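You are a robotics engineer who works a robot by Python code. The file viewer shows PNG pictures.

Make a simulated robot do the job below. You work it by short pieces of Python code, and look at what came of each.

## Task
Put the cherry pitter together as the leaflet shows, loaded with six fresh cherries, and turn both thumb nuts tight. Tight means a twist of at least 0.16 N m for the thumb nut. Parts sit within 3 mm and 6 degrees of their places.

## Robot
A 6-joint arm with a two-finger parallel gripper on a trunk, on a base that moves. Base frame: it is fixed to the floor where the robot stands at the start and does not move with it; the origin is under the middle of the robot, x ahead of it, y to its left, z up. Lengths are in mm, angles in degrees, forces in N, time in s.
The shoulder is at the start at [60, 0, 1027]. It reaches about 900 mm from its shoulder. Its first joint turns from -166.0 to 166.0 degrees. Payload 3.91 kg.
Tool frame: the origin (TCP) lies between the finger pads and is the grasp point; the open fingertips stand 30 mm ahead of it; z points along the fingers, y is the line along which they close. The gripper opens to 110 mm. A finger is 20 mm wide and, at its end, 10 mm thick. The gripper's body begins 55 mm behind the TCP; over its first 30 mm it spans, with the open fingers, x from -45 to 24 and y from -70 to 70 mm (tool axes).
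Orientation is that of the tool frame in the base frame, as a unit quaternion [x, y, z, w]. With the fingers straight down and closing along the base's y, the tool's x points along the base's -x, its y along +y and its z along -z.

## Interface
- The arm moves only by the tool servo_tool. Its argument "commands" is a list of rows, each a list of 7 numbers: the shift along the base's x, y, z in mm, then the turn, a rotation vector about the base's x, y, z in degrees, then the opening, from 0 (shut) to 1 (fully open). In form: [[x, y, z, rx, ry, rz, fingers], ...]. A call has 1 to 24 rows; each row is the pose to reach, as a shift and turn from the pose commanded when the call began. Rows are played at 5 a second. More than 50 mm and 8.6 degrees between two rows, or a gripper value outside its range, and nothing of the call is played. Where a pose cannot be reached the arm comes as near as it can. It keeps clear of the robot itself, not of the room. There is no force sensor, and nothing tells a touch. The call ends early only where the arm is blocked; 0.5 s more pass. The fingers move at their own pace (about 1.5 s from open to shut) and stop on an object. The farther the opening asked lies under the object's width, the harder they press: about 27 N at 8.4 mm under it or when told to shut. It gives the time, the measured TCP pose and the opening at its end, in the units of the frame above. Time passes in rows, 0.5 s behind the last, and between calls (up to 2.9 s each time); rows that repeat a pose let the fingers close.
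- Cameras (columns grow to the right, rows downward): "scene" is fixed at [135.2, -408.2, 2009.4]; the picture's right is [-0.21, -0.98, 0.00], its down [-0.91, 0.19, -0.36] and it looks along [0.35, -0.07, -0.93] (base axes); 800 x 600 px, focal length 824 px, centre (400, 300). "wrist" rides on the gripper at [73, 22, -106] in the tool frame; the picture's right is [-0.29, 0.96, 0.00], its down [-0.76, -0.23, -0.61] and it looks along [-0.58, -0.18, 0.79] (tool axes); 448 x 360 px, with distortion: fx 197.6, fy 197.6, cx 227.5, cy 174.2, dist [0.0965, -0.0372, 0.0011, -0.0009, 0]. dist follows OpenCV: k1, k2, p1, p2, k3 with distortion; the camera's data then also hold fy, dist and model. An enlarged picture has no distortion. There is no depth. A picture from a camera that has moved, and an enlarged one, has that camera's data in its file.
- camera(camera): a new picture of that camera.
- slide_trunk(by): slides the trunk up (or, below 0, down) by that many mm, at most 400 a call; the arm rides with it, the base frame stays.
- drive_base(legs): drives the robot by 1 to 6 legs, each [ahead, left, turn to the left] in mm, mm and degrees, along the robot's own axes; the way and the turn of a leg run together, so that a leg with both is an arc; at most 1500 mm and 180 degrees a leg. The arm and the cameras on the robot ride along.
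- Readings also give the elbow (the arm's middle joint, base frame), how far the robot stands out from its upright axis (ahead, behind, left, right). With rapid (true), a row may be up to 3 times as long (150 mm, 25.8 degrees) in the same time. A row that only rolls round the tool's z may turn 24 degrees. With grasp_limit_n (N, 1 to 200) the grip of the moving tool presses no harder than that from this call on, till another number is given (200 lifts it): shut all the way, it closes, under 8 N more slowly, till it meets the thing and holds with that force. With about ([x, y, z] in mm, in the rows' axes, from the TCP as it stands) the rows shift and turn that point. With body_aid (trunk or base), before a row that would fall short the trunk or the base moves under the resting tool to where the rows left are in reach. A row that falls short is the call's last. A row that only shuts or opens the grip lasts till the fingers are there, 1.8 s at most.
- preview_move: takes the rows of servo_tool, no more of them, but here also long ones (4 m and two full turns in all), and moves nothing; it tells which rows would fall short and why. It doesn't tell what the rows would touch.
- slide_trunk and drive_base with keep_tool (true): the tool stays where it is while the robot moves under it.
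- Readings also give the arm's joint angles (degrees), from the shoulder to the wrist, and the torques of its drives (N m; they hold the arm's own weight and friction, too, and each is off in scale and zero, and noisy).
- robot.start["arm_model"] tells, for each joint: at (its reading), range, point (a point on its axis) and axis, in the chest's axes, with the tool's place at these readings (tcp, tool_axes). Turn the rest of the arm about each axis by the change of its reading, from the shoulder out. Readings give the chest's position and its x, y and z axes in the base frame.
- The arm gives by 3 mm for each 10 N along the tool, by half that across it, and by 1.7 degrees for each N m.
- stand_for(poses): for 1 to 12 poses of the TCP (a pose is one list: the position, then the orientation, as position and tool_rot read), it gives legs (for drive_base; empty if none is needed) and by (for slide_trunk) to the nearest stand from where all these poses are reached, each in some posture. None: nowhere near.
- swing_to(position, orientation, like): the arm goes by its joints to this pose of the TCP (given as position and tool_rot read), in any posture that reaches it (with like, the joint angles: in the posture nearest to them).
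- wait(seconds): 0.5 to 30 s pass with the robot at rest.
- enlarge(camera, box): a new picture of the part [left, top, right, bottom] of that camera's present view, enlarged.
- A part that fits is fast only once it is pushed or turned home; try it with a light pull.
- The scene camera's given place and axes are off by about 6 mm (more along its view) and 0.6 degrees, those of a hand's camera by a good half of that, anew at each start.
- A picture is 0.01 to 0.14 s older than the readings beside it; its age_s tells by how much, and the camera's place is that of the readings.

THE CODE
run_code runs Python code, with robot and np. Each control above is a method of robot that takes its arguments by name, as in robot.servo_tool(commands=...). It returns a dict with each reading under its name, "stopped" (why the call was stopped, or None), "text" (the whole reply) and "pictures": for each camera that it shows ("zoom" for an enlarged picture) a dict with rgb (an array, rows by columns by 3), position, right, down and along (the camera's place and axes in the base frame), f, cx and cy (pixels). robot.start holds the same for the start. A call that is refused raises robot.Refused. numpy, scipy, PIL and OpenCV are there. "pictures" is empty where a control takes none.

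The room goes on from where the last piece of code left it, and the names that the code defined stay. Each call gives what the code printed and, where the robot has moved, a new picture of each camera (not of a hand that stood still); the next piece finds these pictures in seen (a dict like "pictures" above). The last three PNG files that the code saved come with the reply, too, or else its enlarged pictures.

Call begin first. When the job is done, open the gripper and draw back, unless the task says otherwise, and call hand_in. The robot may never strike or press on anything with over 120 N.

Request:
begin()

```text
The code runs in /workdir/runs/start0.
t: 0.0
position: [318.1, 150.5, 1167.6]
tool_rot: [0.0, 1.0, 0.0, 0.0]
width: 110.0
joint angles: [-30.0, -1.4, 0.0, 89.3, 0.0, 92.1, 30.1]
joint torques: [0.14, -5.28, 0.91, -6.96, 0.03, -0.03, -0.06]
elbow: [26.8, -21.8, 1387.5]
trunk travel left (down, up): [-467.0, 123.0]
robot x, y, heading: [-0.9, -1.0, 0.1]
stands out: [371.0, 296.0, 296.0, 296.0]
chest position: [-0.1, 0.5, 1026.6]
chest axes: [[1.0, 0.0, 0.0], [0.0, 1.0, -0.0006], [0.0, 0.0006, 1.0]]
at 0 s; pictures: scene, wrist
```

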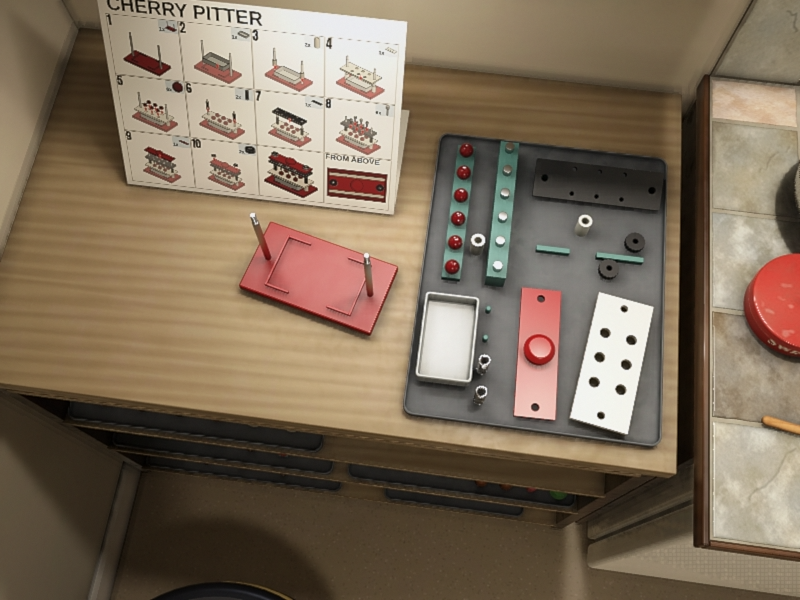

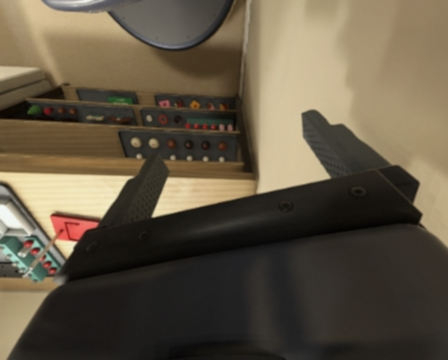

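```python
from PIL import Image
import cv2
print(robot.start.keys())
print(robot.start['arm_model'])
def zoom(box,name,cam='scene'):
    r=robot.enlarge(camera=cam,box=box)
    p=r['pictures']['zoom']
    Image.fromarray(p['rgb']).save(name)
    return p
p=zoom([90,0,420,220],'a.png'); print(p['rgb'].shape,{k:v for k,v in p.items() if k!='rgb'})
p=zoom([100,5,260,125],'b.png')
p=zoom([245,15,410,135],'c.png')
```

```text
dict_keys(['stopped', 'text', 't', 'position', 'tool_rot', 'width', 'joint angles', 'joint torques', 'elbow', 'trunk travel left (down, up)', 'robot x, y, heading', 'stands out', 'chest position', 'chest axes', 'pictures', 'arm_model'])
{'at': [-30.04, -1.42, 0.0, 89.31, 0.01, 92.1, 30.07], 'range': [[-164.0, 164.0], [-84.0, 118.0], [0.0, 0.0], [2.0, 152.0], [-164.0, 164.0], [-115.0, 115.0], [-172.0, 172.0]], 'point': [[60.0, -0.5, -165.5], [60.0, -0.6, 0.2], [57.6, -2.1, 109.3], [26.2, -20.4, 363.3], [120.2, 34.0, 337.3], [317.8, 148.3, 345.8], [317.8, 148.3, 275.8]], 'axis': [[0.0, 0.0006, -1.0], [-0.5006, 0.8657, 0.0005], [0.0, 0.0, 0.0], [-0.5006, 0.8657, 0.0005], [0.8651, 0.5002, 0.0372], [-0.5006, 0.8657, 0.0007], [0.0001, 0.0008, -1.0]], 'slides': [False, False, False, False, False, False, False], 'tcp': [317.8, 148.4, 140.8], 'tool_axes': [[-1.0, 0.0005, -0.0001], [0.0005, 1.0, 0.0008], [0.0001, 0.0008, -1.0]]}
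(600, 800, 3) {'position': array([ 135.2, -408.2, 2009.4]), 'right': array([-0.2074, -0.9783,  0.    ]), 'down': array([-0.9132,  0.1936, -0.3587]), 'along': array([ 0.3509, -0.0744, -0.9334]), 'f': 1998.2, 'cx': 751.5, 'cy': 727.3, 'age_s': 0.099}
at 0 s; pictures: a.png, b.png, c.png
```

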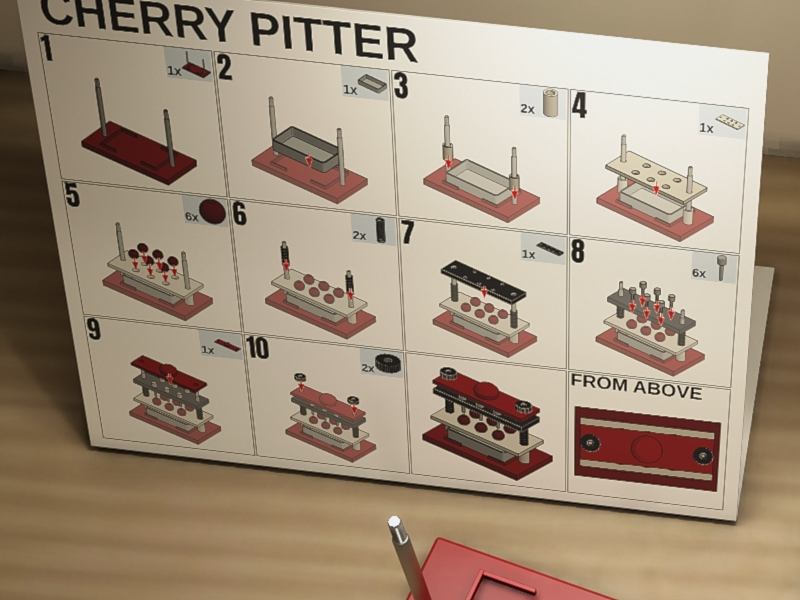

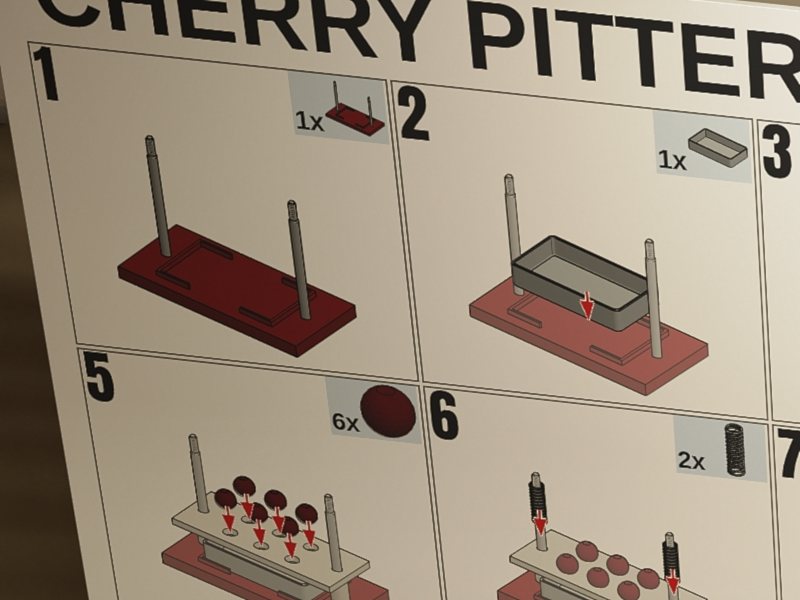

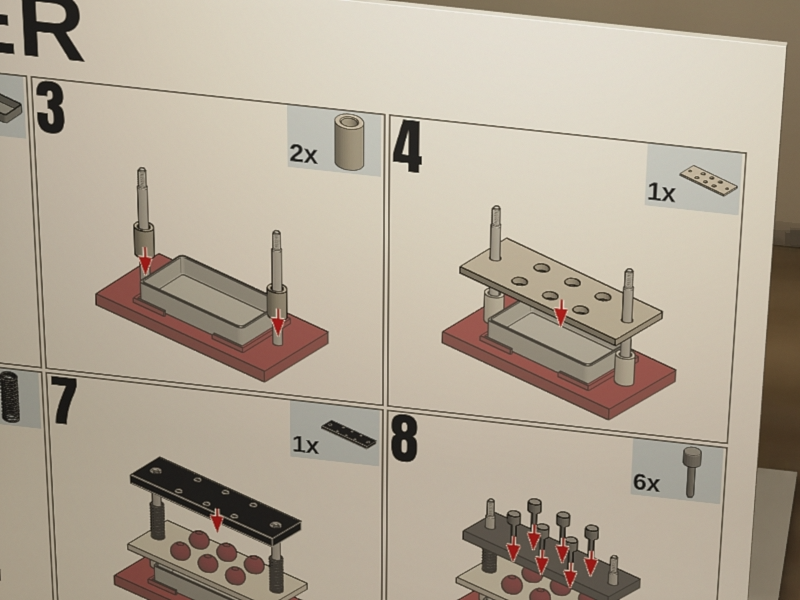

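```python
p=zoom([110,75,270,195],'a.png')
p=zoom([245,90,405,210],'b.png')
p=zoom([400,120,680,330],'c.png')
```

```text
at 0 s; pictures: a.png, b.png, c.png
```

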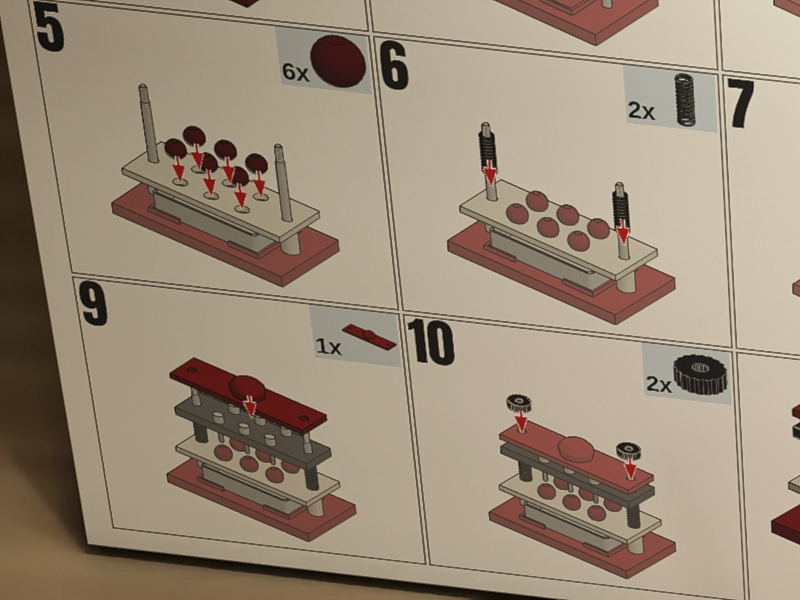

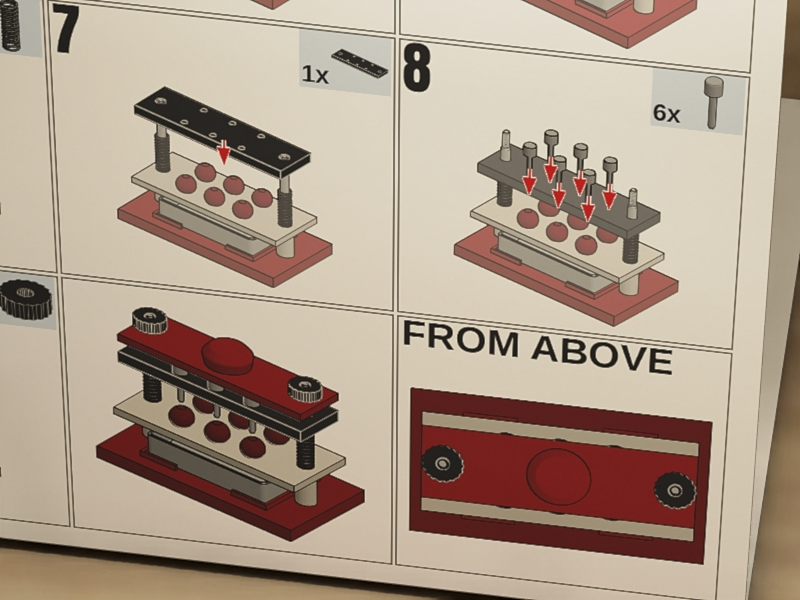

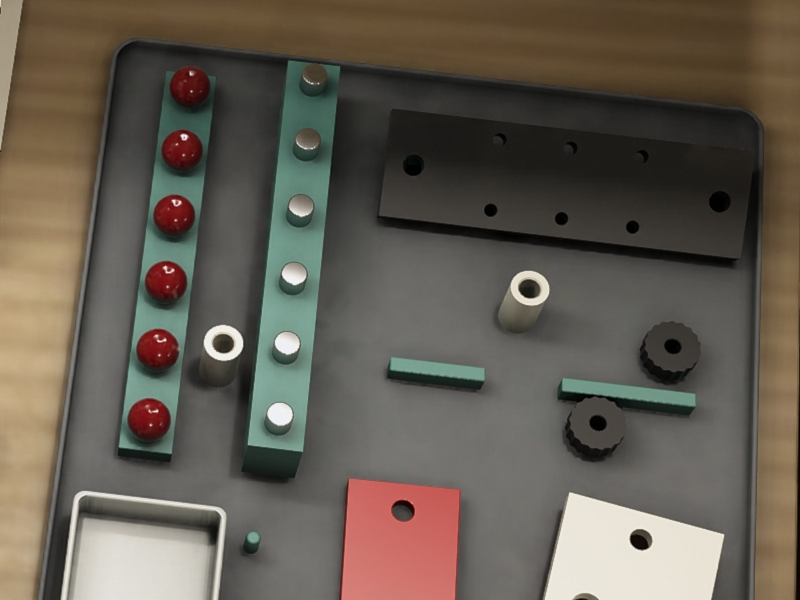

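```python
p=zoom([400,250,680,460],'a.png')
p=zoom([220,195,420,345],'b.png')
p=zoom([40,380,600,530],'c.png')
```

```text
at 0 s; pictures: a.png, b.png, c.png
```

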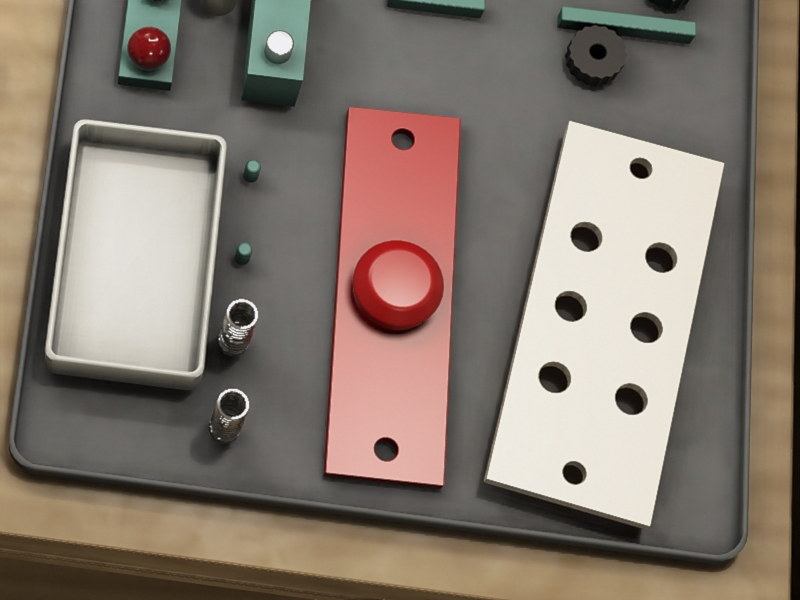

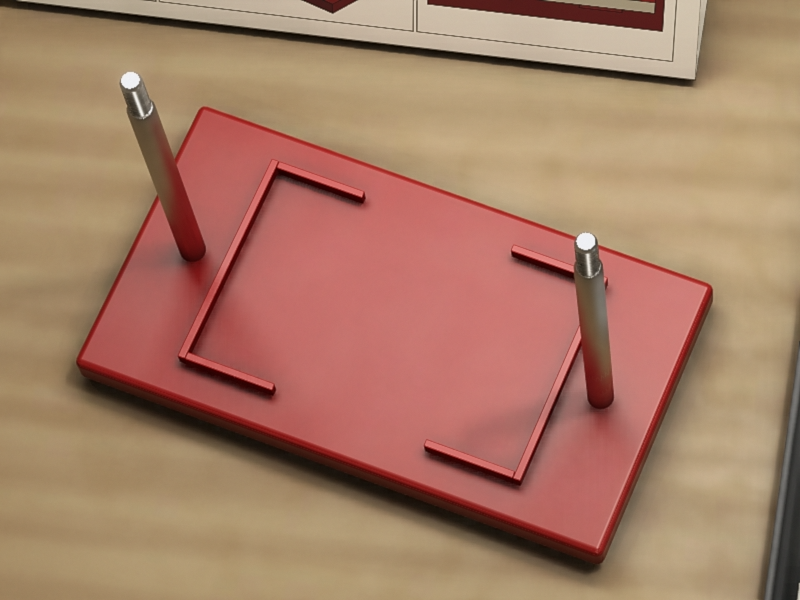

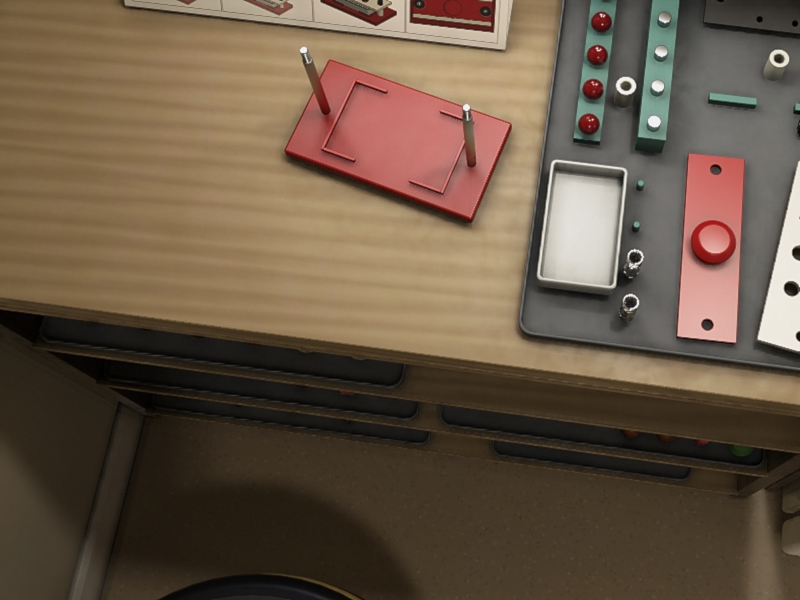

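```python
p=zoom([420,130,553,230],'a.png')
p=zoom([420,200,553,300],'b.png')
p=zoom([420,315,553,415],'c.png')
```

```text
at 0 s; pictures: a.png, b.png, c.png
```

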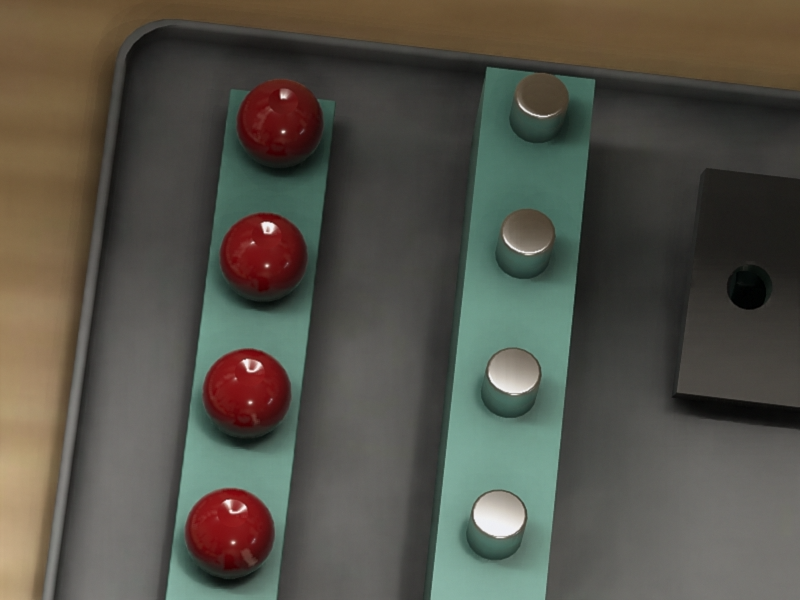

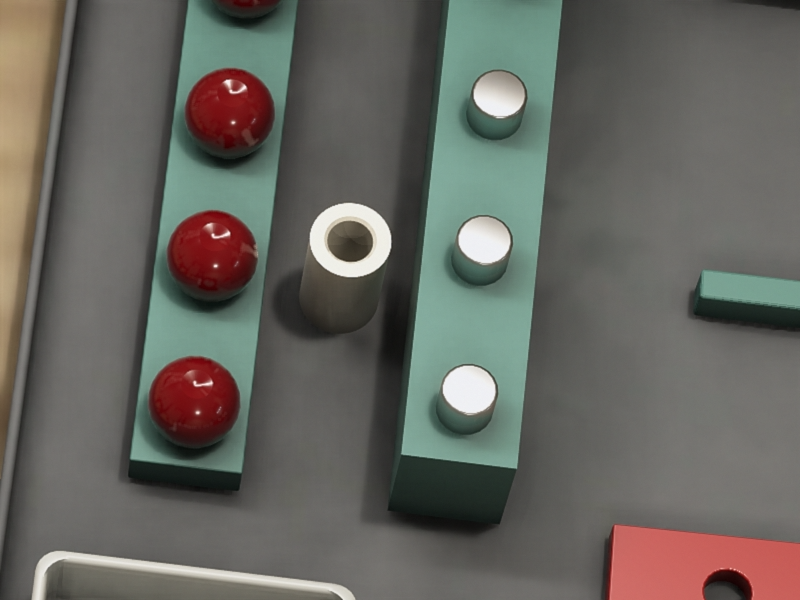

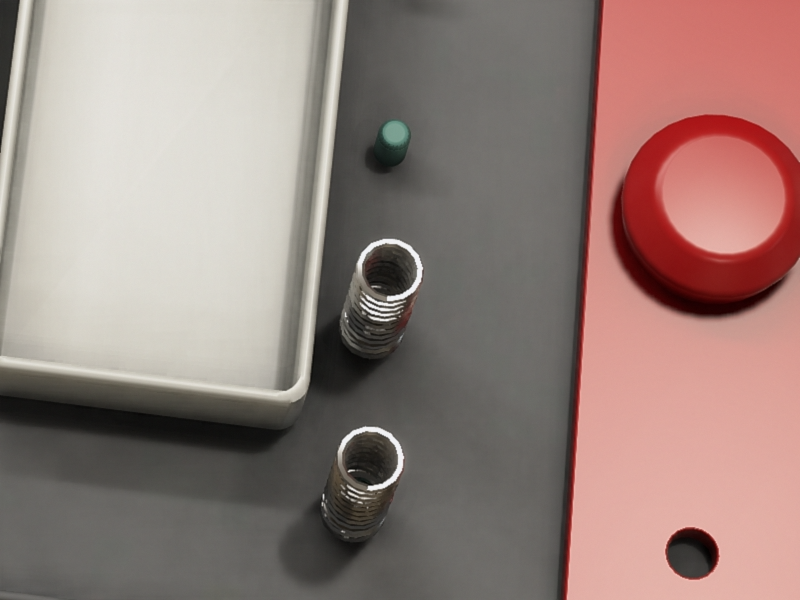

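```python
p=zoom([535,200,668,300],'a.png')
p=zoom([530,135,670,240],'b.png')
p=zoom([0,60,260,280],'c.png',cam='wrist')
```

```text
at 0 s; pictures: a.png, b.png, c.png
```

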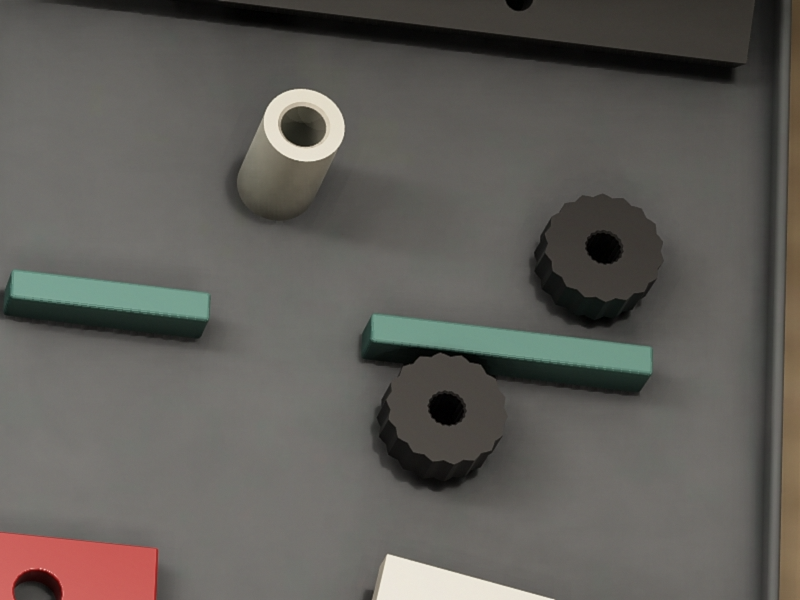

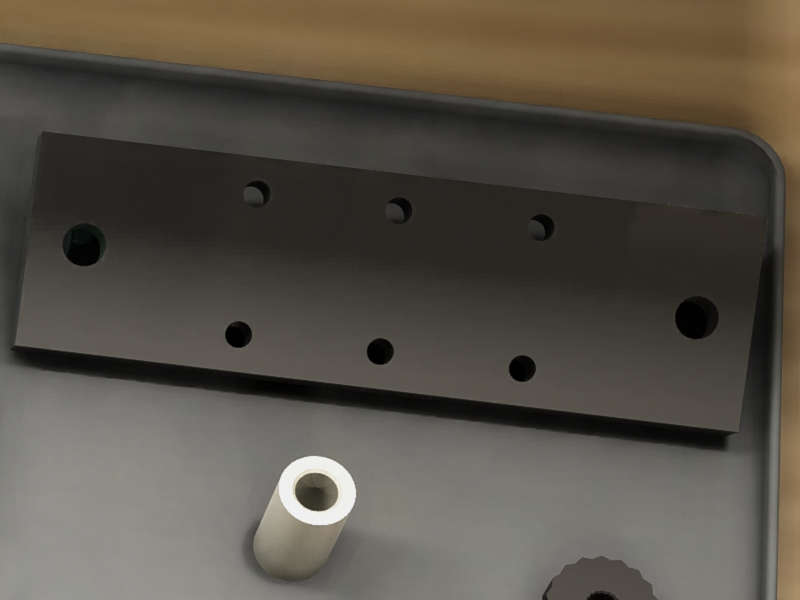

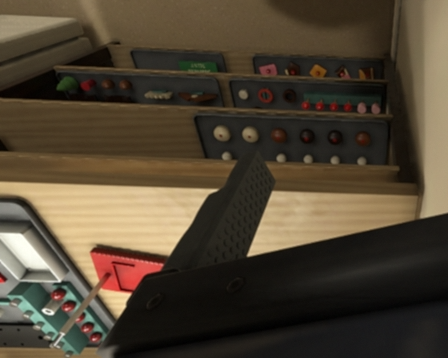

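```python
from scipy.spatial.transform import Rotation as Rot
np.set_printoptions(precision=2,suppress=True,linewidth=160)
def ray(p,u,v):
    if 'dist' in p and p['dist'] is not None:
        K=np.array([[p['f'],0,p['cx']],[0,p.get('fy',p['f']),p['cy']],[0,0,1.]])
        x,y=cv2.undistortPoints(np.array([[[u,v]]],float),K,np.array(p['dist'],float))[0,0]
    else:
        x=(u-p['cx'])/p['f'];y=(v-p['cy'])/p['f']
    d=np.array(p['along'])+x*np.array(p['right'])+y*np.array(p['down'])
    return np.array(p['position'],float),d/np.linalg.norm(d)
def onz(p,u,v,z):
    o,d=ray(p,u,v); return o+d*(z-o[2])/d[2]
def proj(p,X):
    X=np.asarray(X,float)-p['position']
    z=X@p['along'];x=X@p['right']/z;y=X@p['down']/z
    if 'dist' in p and p['dist'] is not None:
        k1,k2,p1,p2,k3=p['dist'];r2=x*x+y*y;s=1+k1*r2+k2*r2*r2
        x,y=x*s+2*p1*x*y+p2*(r2+2*x*x),y*s+p1*(r2+2*y*y)+2*p2*x*y
    return np.stack([p['cx']+p['f']*x,p['cy']+p['f']*y],-1)
def tri(rays):
    A=np.zeros((3,3));b=np.zeros(3)
    for o,d in rays:
        M=np.eye(3)-np.outer(d,d);A+=M;b+=M@o
    X=np.linalg.solve(A,b)
    return X,[round(float(np.linalg.norm(np.cross(X-o,d))),2) for o,d in rays]
pw=p
S0=robot.start['pictures']['scene'];W0=robot.start['pictures']['wrist']
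print({k:v for k,v in W0.items() if k!='rgb'})
print({k:v for k,v in pw.items() if k!='rgb'})
print(tri([ray(pw,92,248),ray(S0,370,334)]))
X,_=tri([ray(pw,92,248),ray(S0,370,334)])
z=X[2]-10
for n,uv in dict(tl=(78,30),bl=(0,388),br=(676,473),tr=(682,95),t1=(405,413),t2=(660,445),t3=(665,160),t4=(440,135),leafL=(128,183),leafR=(394,213),c1=(712,75),c2=(697,547)).items():
    print(n,onz(S0,*uv,z))
```

```text
{'position': array([ 244.8,  171.6, 1272.1]), 'right': array([ 0.29,  0.96, -0.  ]), 'down': array([ 0.76, -0.23,  0.61]), 'along': array([ 0.58, -0.18, -0.79]), 'f': 197.6, 'cx': 227.5, 'cy': 174.2, 'fy': 197.6, 'dist': array([ 0.1 , -0.04,  0.  , -0.  ,  0.  ]), 'model': 'radial', 'age_s': 0.117}
{'position': array([ 244.8,  171.6, 1272.1]), 'right': array([ 0.29,  0.96, -0.  ]), 'down': array([ 0.76, -0.23,  0.61]), 'along': array([ 0.58, -0.18, -0.79]), 'f': 330.6, 'cx': 371.4, 'cy': 185.9, 'age_s': 0.117}
(array([ 527.06, -444.33,  865.42]), [4.72, 4.72])
tl [1169.23  -62.55  855.42]
bl [555.67  91.85 855.42]
br [ 237.9  -821.62  855.42]
tr [  828.36 -1033.29   855.42]
t1 [ 398.79 -471.38  855.42]
t2 [ 279.74 -812.3   855.42]
t3 [ 716.29 -966.14  855.42]
t4 [ 836.56 -623.35  855.42]
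leafL [ 853.08 -119.24  855.42]
leafR [ 713.53 -521.23  855.42]
c1 [  855.76 -1095.48   855.42]
c2 [ 137.96 -817.19  855.42]
at 0 s; pictures: none, as the robot has not moved
```

```python
th=np.radians(-19.2);U=np.array([np.cos(th),np.sin(th),0]);V=np.array([-np.sin(th),np.cos(th),0])
pts=dict(ch0=(466,150,875),ch5=(452,267,875),pin0=(509,147,900),pin5=(497,266,900),sp1=(477,241,890),sp2=(585,221,890),black=(598,184,870),nut1=(635,241,870),nut2=(609,268,870),dish=(448,338,880),spr1=(485,360,890),spr2=(481,391,890),red=(539,349,880),white=(612,363,870),postL=(268,259,865),postR=(370,296,865))
P={}
for n,(u,v,z) in pts.items():
    X=onz(S0,u,v,z);P[n]=X;print(n,X,round(X@U),round(X@V))
def Rdown(yaw):
    return Rot.from_euler('z',yaw,degrees=True)*Rot.from_quat([0,1,0,0])
q=Rdown(-19).as_quat()
poses=[list(P[n])+list(q) for n in ['ch0','pin0','black','nut1','white','spr2','postL','postR']]
poses=[[float(x) for x in a] for a in poses]
print(robot.stand_for(poses=poses)['text'])
```

```text
ch0 [ 789.21 -653.83  875.  ] 960 -358
ch5 [ 597.31 -585.79  875.  ] 757 -357
pin0 [ 766.16 -715.01  900.  ] 959 -423
pin5 [ 575.   -646.75  900.  ] 756 -422
sp1 [ 624.65 -629.75  890.  ] 797 -389
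sp2 [ 623.14 -797.36  890.  ] 851 -548
black [ 689.6  -842.67  870.  ] 928 -569
nut1 [ 583.49 -869.12  870.  ] 837 -629
nut2 [ 548.8  -817.12  870.  ] 787 -591
dish [ 487.97 -553.78  880.  ] 643 -362
spr1 [ 442.06 -596.26  890.  ] 614 -418
spr2 [ 399.45 -579.81  890.  ] 568 -416
red [ 444.7  -677.77  880.  ] 643 -494
white [ 405.28 -777.29  870.  ] 638 -601
postL [ 672.11 -317.39  865.  ] 739 -79
postR [ 580.94 -457.    865.  ] 699 -241
legs: None
by: None
at 0 s; pictures: scene, wrist
```

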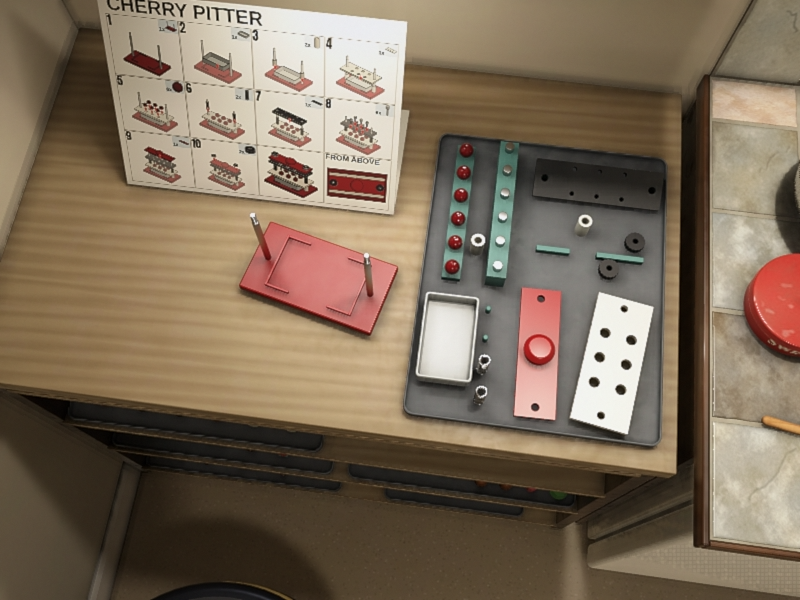

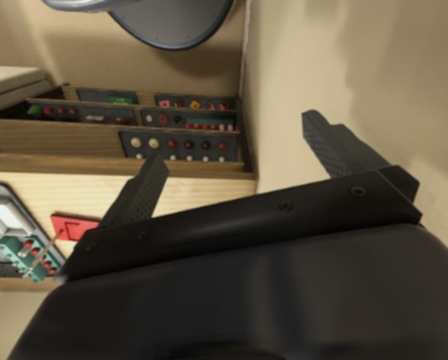

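```python
for n in P:
    r=robot.stand_for(poses=[[float(x) for x in list(P[n])+list(q)]])
    print(n,r['legs'],r['by'])
for uv in [(141,470),(558,527),(590,545),(590,566),(800,600),(100,590),(122,460),(215,583),(160,598),(300,598)]:
    X=onz(S0,*uv,0);print(uv,X,round(X@U),round(X@V))
p=zoom([480,400,800,600],'a.png')
```

```text
ch0 None None
ch5 [[75.0, -300.0, 0.0]] 0.0
pin0 None None
pin5 [[75.0, -300.0, 0.0]] 0.0
sp1 [[75.0, -375.0, 0.0]] 0.0
sp2 [[0.0, -525.0, 0.0]] 0.0
black None None
nut1 [[0.0, -525.0, 0.0]] 0.0
nut2 [[0.0, -525.0, 0.0]] 0.0
dish [[150.0, -75.0, 0.0]] 0.0
spr1 [[75.0, -150.0, 0.0]] 0.0
spr2 [[0.0, -150.0, 0.0]] 0.0
red [[75.0, -225.0, 0.0]] 0.0
white [[75.0, -300.0, 0.0]] 0.0
postL [[150.0, -75.0, 0.0]] 0.0
postR [[75.0, -150.0, 0.0]] 0.0
(141, 470) [589.42 136.26   0.  ] 512 323
(558, 527) [ 251.28 -814.33    0.  ] 505 -686
(590, 545) [ 196.32 -876.48    0.  ] 474 -763
(590, 566) [ 151.22 -862.96    0.  ] 427 -765
(800, 600) [  -19.95 -1312.31     0.  ] 413 -1246
(100, 590) [334.46 255.16   0.  ] 232 351
(122, 460) [623.17 179.1    0.  ] 530 374
(215, 583) [294.75  -5.65   0.  ] 280 92
(160, 598) [288.52 121.93   0.  ] 232 210
(300, 598) [ 221.93 -192.16    0.  ] 273 -108
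at 0 s; pictures: scene, wrist, a.png
```

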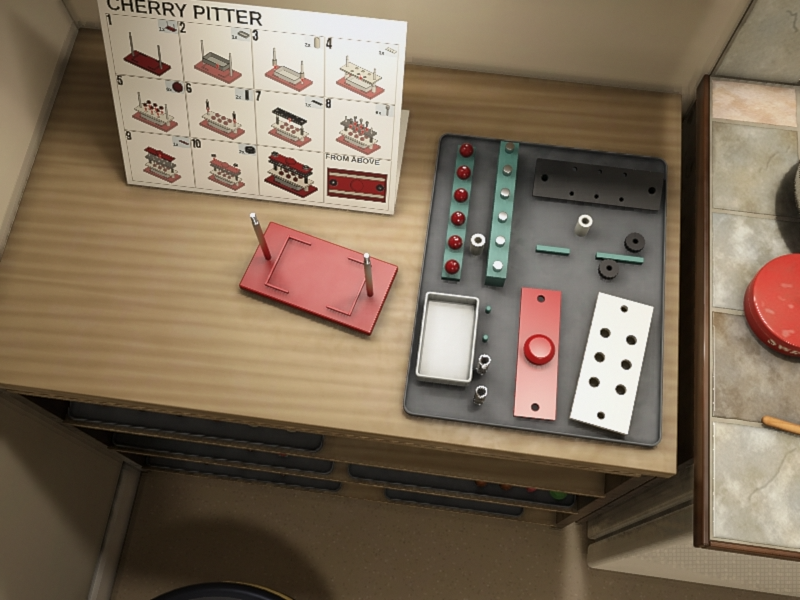

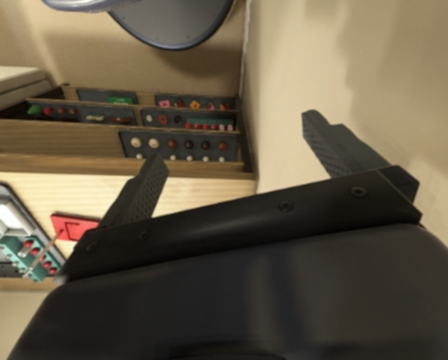

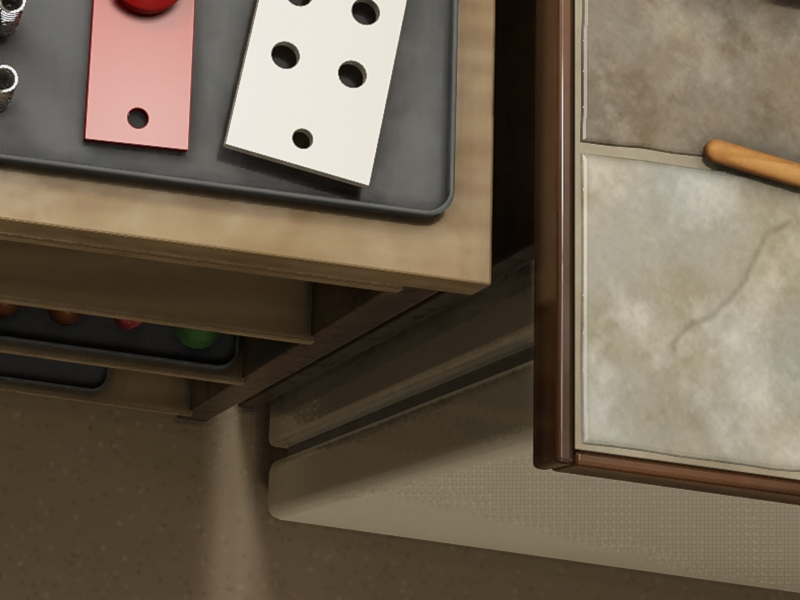

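```python
import time
REF={}
t0=time.time()
for x0 in (230,320,410,490,560):
    for y0 in (125,200,275,350):
        if x0<400 and y0 in(125,350): continue
        REF[(x0,y0)]=robot.enlarge(camera='scene',box=[x0,y0,x0+132,y0+99])['pictures']['zoom']
print(time.time()-t0)
r=robot.drive_base(legs=[[0,0,-19.3],[0,-380,0],[150,0,0]])
print(r['text'])
print(time.time()-t0)
```

```text
14.297483921051025
t: 4.7
position: [365.1, -372.9, 1167.9]
tool_rot: [0.169, 0.986, -0.001, -0.001]
width: 110.0
joint angles: [-30.0, -1.4, 0.0, 89.4, 0.0, 92.1, 30.1]
joint torques: [0.37, -5.33, 0.83, -7.28, 0.0, -0.01, -0.06]
elbow: [35.0, -435.3, 1388.5]
trunk travel left (down, up): [-467.0, 123.0]
robot x, y, heading: [18.9, -406.8, -19.3]
stands out: [371.0, 296.0, 296.0, 296.0]
chest position: [16.2, -406.2, 1026.3]
chest axes: [[0.9423, -0.3347, -0.0001], [0.3347, 0.9423, -0.0006], [0.0004, 0.0005, 1.0]]
16.93912386894226
at 5 s; pictures: scene, wrist, 050_zoom.png, 051_zoom.png, 052_zoom.png
```

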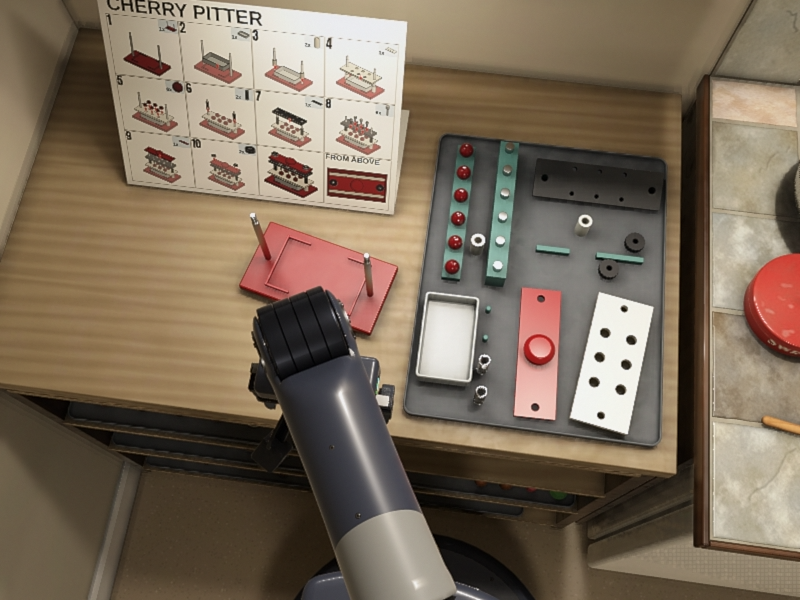

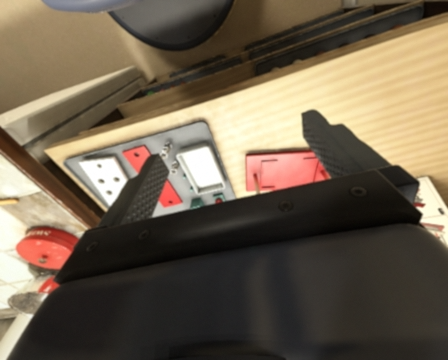

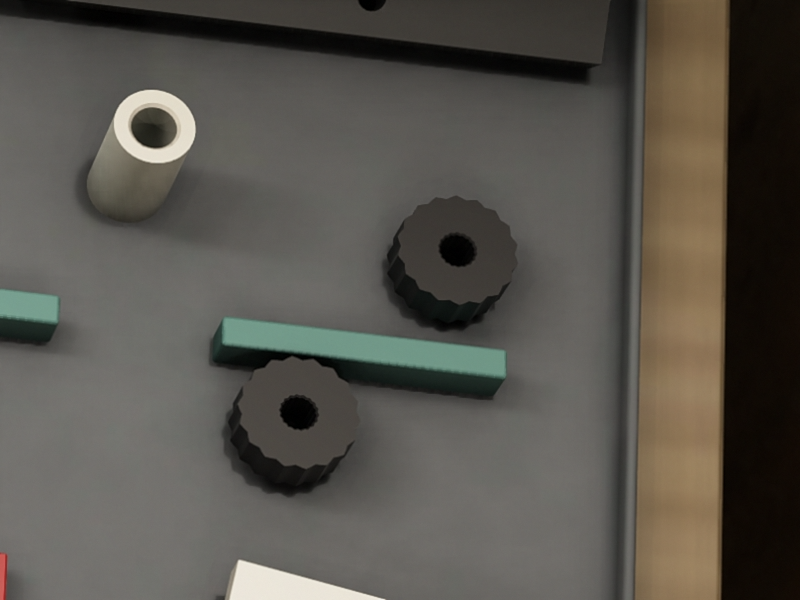

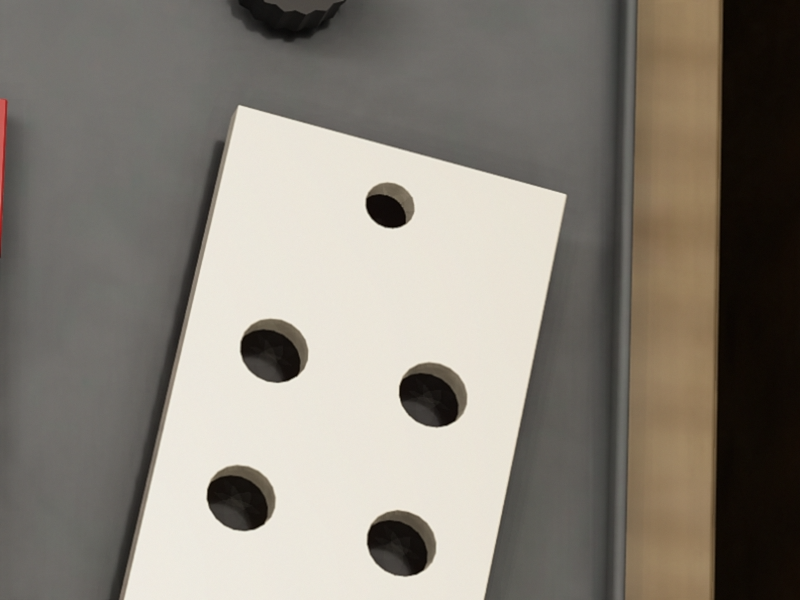

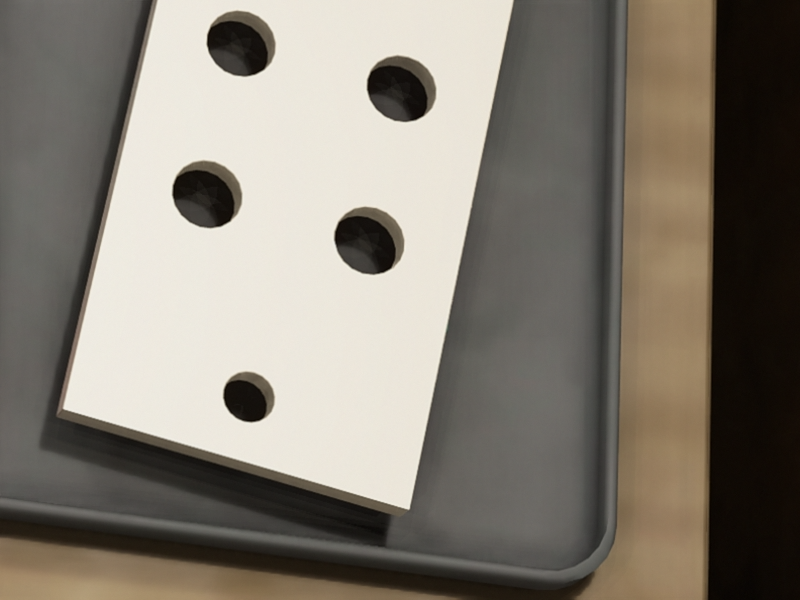

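```python
r=robot.drive_base(legs=[[32,0,0]]);print(r['robot x, y, heading'],r['stopped'])
r=robot.slide_trunk(by=50);print(r['text'])
RT=Rot.from_euler('z',-19.2,degrees=True); MT=RT.as_matrix()   # table frame -> base
def toT(x): return np.asarray(x,float)@MT
def toB(x): return MT@np.asarray(x,float)
def picT(p):
    q=dict(p)
    for k in('position','right','down','along'): q[k]=toT(p[k])
    return q
def RD(yaw=0,tilt=0,roll=0):
    # table frame; tilt>0: fingers point toward tool -x (away from camera)
    return Rot.from_euler('z',yaw,degrees=True)*Rot.from_quat([0,1,0,0])*Rot.from_euler('y',-tilt,degrees=True)*Rot.from_euler('x',roll,degrees=True)
class St: pass
C=St();C.log=[]
def meas(r):
    C.r=r;C.mp=toT(r['position']);C.mR=RT.inv()*Rot.from_quat(r['tool_rot']);C.w=r['width']
    return C.mp,C.mR
def rep(r,tag=''):
    meas(r)
    e=C.mp-C.p; er=np.degrees((C.mR*C.R.inv()).as_rotvec())
    C.log.append((r['t'],C.p.copy(),C.R,C.mp,C.mR,r['joint angles'],r['joint torques'],r['width']))
    print(tag,'t',r['t'],'cmd',C.p,'err',e,'rot',er,'w',r['width'],'STOP '+str(r['stopped']) if r['stopped'] else '')
def swing(p,R,like=None):
    kw=dict(position=[float(x) for x in toB(p)],orientation=[float(x) for x in (RT*R).as_quat()])
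    if like is not None: kw['like']=like
    r=robot.swing_to(**kw);C.p=np.array(p,float);C.R=R;rep(r);return r
C.g=1.0
print(RD(0,10).apply([0,0,1]))
r=swing([640,-480,1060],RD(0),like=[0,20,0,70,0,90,0]);print(r['text'])
```

```text
[48.8, -417.2, -20.0] None
t: 6.8
position: [395.0, -383.9, 1217.6]
tool_rot: [0.169, 0.986, -0.001, -0.001]
width: 110.0
joint angles: [-30.1, -1.5, 0.0, 89.6, 0.0, 92.0, 30.1]
joint torques: [-0.01, -5.89, 1.0, -7.17, 0.02, 0.07, -0.07]
elbow: [62.1, -445.5, 1440.8]
trunk travel left (down, up): [-517.0, 73.0]
robot x, y, heading: [48.9, -417.2, -20.0]
stands out: [370.0, 296.0, 296.0, 296.0]
chest position: [46.5, -417.3, 1077.5]
chest axes: [[0.9423, -0.3348, -0.0001], [0.3348, 0.9423, -0.0006], [0.0003, 0.0006, 1.0]]
[ 0.17  0.   -0.98]
 t 9.0 cmd [ 640. -480. 1060.] err [0.63 1.99 0.4 ] rot [-0.04  0.23  0.09] w 110.0 
t: 9.0
position: [447.8, -662.1, 1060.4]
tool_rot: [0.166, 0.986, 0.0, -0.002]
width: 110.0
joint angles: [13.6, 23.0, 0.0, 90.0, -0.1, 67.2, -14.1]
joint torques: [0.09, -11.57, 1.1, -6.5, -0.1, -0.03, -0.05]
elbow: [200.7, -500.5, 1425.1]
trunk travel left (down, up): [-517.0, 73.0]
robot x, y, heading: [48.9, -417.2, -20.0]
stands out: [509.0, 296.0, 296.0, 296.0]
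chest position: [46.8, -417.8, 1077.5]
chest axes: [[0.9423, -0.3348, -0.0005], [0.3348, 0.9423, -0.0003], [0.0006, 0.0001, 1.0]]
at 9 s; pictures: scene, wrist
```

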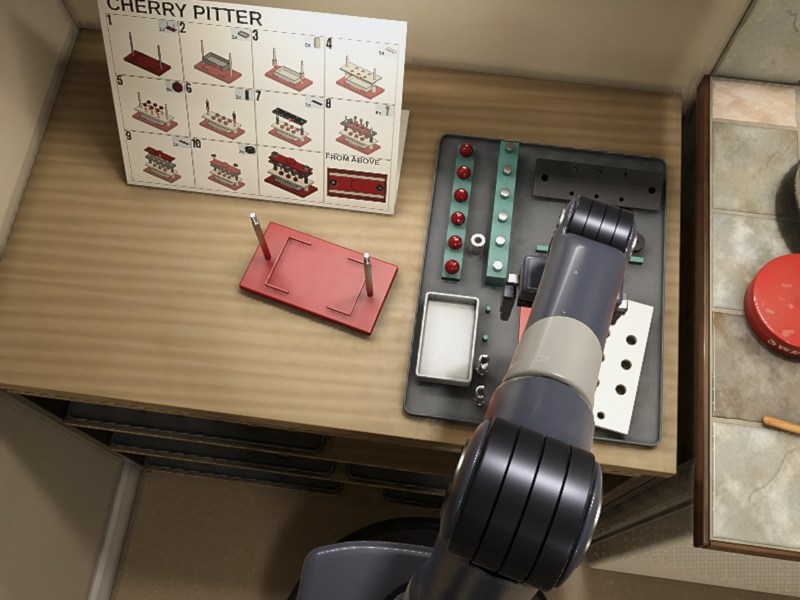

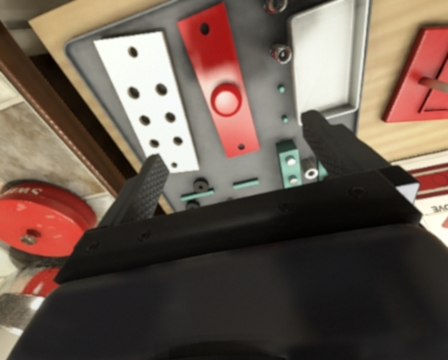

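```python
def rows_for(way,step=35,astep=7):
    # way: list of (p,R,g[,step]) in table frame
    out=[];p0,R0,g0=C.p.copy(),C.R,C.g
    for w in way:
        p1=p0 if w[0] is None else np.array(w[0],float);R1=R0 if w[1] is None else w[1];g1=g0 if w[2] is None else w[2]
        s=w[3] if len(w)>3 else step
        rv=(R1*R0.inv()).as_rotvec()
        n=max(1,int(np.ceil(np.linalg.norm(p1-p0)/s-1e-9)),int(np.ceil(np.degrees(np.linalg.norm(rv))/astep-1e-9)))
        for i in range(1,n+1):
            t=i/n;out.append((p0+(p1-p0)*t,Rot.from_rotvec(rv*t)*R0,g1))
        p0,R0,g0=p1,R1,g1
    return out
def enc(rows):
    return [[float(x) for x in list(toB(p-C.p))+list(toB(np.degrees((R*C.R.inv()).as_rotvec())))+[g]] for p,R,g in rows]
def play(rows,quiet=False,**kw):
    r=None
    while rows:
        k=min(24,len(rows))
        while k>1 and (rows[k-1][1]*C.R.inv()).magnitude()>np.radians(165): k-=1
        ch,rows=rows[:k],rows[k:]
        r=robot.servo_tool(commands=enc(ch),**kw)
        C.p,C.R,C.g=ch[-1][0].copy(),ch[-1][1],ch[-1][2]
        meas(r)
        if r['stopped'] or np.linalg.norm(C.mp-C.p)>12:
            rep(r,'!!');print(r['text']);raise RuntimeError('stopped')
    if not quiet: rep(r)
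    return r
def go(p=None,R=None,g=None,step=35,astep=7,quiet=False,hold=0,**kw):
    rows=rows_for([(p,R,g)],step,astep);rows+=[rows[-1]]*hold
    return play(rows,quiet,**kw)
def path(way,step=35,astep=7,quiet=False,**kw): return play(rows_for(way,step,astep),quiet,**kw)
def wz(box): return picT(robot.enlarge(camera='wrist',box=[float(b) for b in box])['pictures']['zoom'])
def sz(box): return picT(robot.enlarge(camera='scene',box=[float(b) for b in box])['pictures']['zoom'])
def merge(tiles,f=None):
    f=f or max(t['f'] for t in tiles)
    ex=np.array([[(-.5-t['cx'])/t['f'],(-.5-t['cy'])/t['f'],(t['rgb'].shape[1]-.5-t['cx'])/t['f'],(t['rgb'].shape[0]-.5-t['cy'])/t['f']] for t in tiles])
    x0,y0=ex[:,0].min(),ex[:,1].min();x1,y1=ex[:,2].max(),ex[:,3].max()
    Wd,H=int((x1-x0)*f),int((y1-y0)*f);cx,cy=-x0*f,-y0*f
    acc=np.zeros((H,Wd,3),np.float32);ws=np.zeros((H,Wd),np.float32)
    for t in tiles:
        s=f/t['f'];M=np.array([[s,0,cx-s*t['cx']],[0,s,cy-s*t['cy']]])
        h,w=t['rgb'].shape[:2]
        wt=np.minimum(np.minimum(np.arange(h),np.arange(h)[::-1])[:,None],np.minimum(np.arange(w),np.arange(w)[::-1])[None]).astype(np.float32)+.01
        a=cv2.warpAffine(t['rgb'].astype(np.float32),M,(Wd,H),flags=cv2.INTER_CUBIC,borderMode=cv2.BORDER_REPLICATE)
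        b=cv2.warpAffine(wt,M,(Wd,H))
        acc+=a*b[...,None];ws+=b
    o={k:tiles[0][k] for k in('position','right','down','along')}
    o.update(rgb=np.clip(acc/np.maximum(ws,1e-6)[...,None],0,255).astype(np.uint8),f=f,cx=cx,cy=cy,cmd=(C.p.copy(),C.R),mes=(C.mp.copy(),C.mR))
    return o
def mosaic(box,z=3):
    w,h=448/z,360/z
    nx=max(1,int(np.ceil((box[2]-box[0]-6)/(w-6))));ny=max(1,int(np.ceil((box[3]-box[1]-6)/(h-6))))
    xs=np.linspace(box[0],box[2]-w,nx) if nx>1 else [(box[0]+box[2]-w)/2]
    ys=np.linspace(box[1],box[3]-h,ny) if ny>1 else [(box[1]+box[3]-h)/2]
    xs=np.clip(xs,0,448-w);ys=np.clip(ys,0,360-h)
    return merge([wz([x,y,x+w,y+h]) for y in ys for x in xs],f=197.6*z)
def save(p,name,sc=1):
    im=p['rgb'] if isinstance(p,dict) else p
    if sc!=1: im=cv2.resize(im,None,fx=sc,fy=sc,interpolation=cv2.INTER_CUBIC)
    Image.fromarray(im).save(name)
go([680,-530,990],RD(0))
t0=time.time()
m=mosaic([20,0,440,230]);print(time.time()-t0,m['rgb'].shape,m['position'],C.mp+C.mR.apply([73,22,-106]))
save(m,'a.png');VIEWS=[m]
```

```text
t 10.8 cmd [ 680. -530.  990.] err [0.03 0.91 0.8 ] rot [-0.15  0.21  0.09] w 110.0 
4.100000381469727 (671, 1216, 3) [ 608.12 -505.95 1095.9 ] [ 607.38 -506.92 1097.  ]
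at 11 s; pictures: scene, wrist, a.png
```

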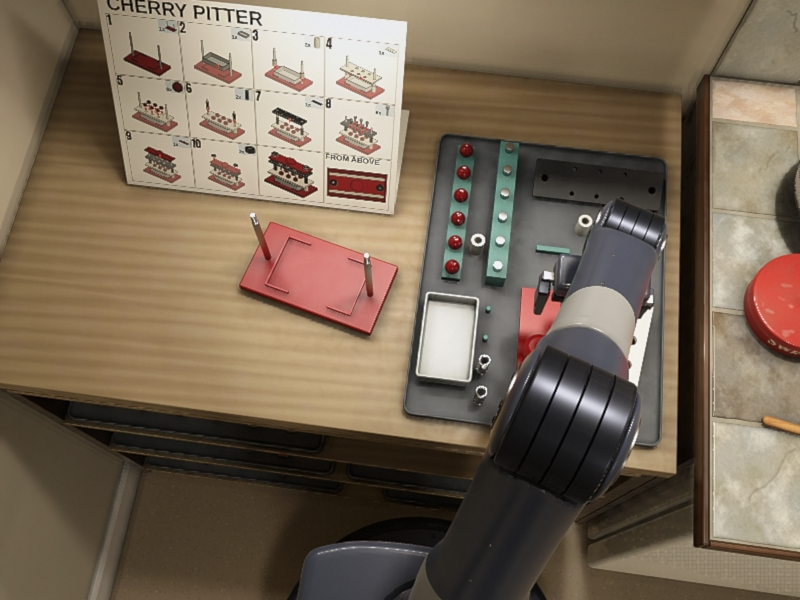

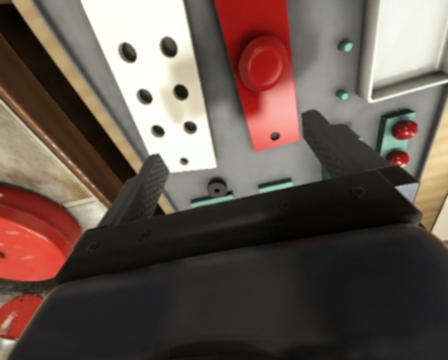

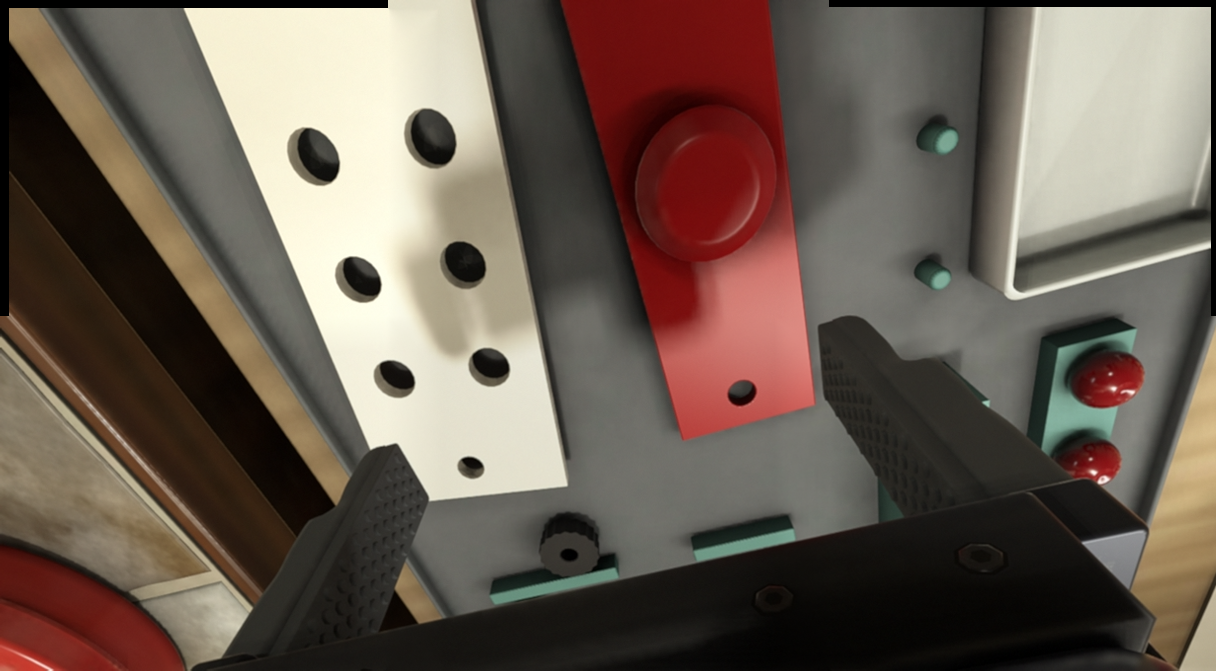

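```python
def look(p,R,box=(20,0,440,230),z=3,store=True):
    go(p,R)
    m=mosaic(box,z)
    if store: VIEWS.append(m)
    return m
def sheet(ms,name,w=800,cols=2):
    ims=[m['rgb'] if isinstance(m,dict) else m for m in ms]
    ims=[cv2.resize(i,(w,int(i.shape[0]*w/i.shape[1])),interpolation=cv2.INTER_AREA) for i in ims]
    h=max(i.shape[0] for i in ims);rows=(len(ims)+cols-1)//cols
    S=np.zeros((h*rows,w*cols,3),np.uint8)
    for k,i in enumerate(ims): S[(k//cols)*h:(k//cols)*h+i.shape[0],(k%cols)*w:(k%cols+1)*w]=i
    save(S,name)
ms=[look([640,-550,1020],RD(0)),look([640,-550,1000],RD(60)),look([640,-550,1000],RD(120)),look([640,-550,1000],RD(-60)),look([640,-550,1000],RD(-120)),look([640,-540,990],RD(-90,20))]
sheet(ms,'a.png')
```

```text
t 11.8 cmd [ 640. -550. 1020.] err [ 0.86  0.81 -0.3 ] rot [0.11 0.02 0.09] w 110.0 
 t 14.0 cmd [ 640. -550. 1000.] err [ 0.21 -0.69  0.4 ] rot [ 0.16 -0.02  0.31] w 110.0 
 t 16.1 cmd [ 640. -550. 1000.] err [0.98 1.06 1.3 ] rot [-0.   -0.    0.23] w 110.0 
 t 22.1 cmd [ 640. -550. 1000.] err [0.98 0.75 0.9 ] rot [ 0.11 -0.04 -0.09] w 110.0 
 t 24.3 cmd [ 640. -550. 1000.] err [0.27 0.07 0.9 ] rot [ 0.31 -0.19 -0.2 ] w 110.0 
 t 26.0 cmd [ 640. -540.  990.] err [-0.23  0.91  0.2 ] rot [0.12 0.29 0.05] w 110.0
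at 26 s; pictures: scene, wrist, a.png
```

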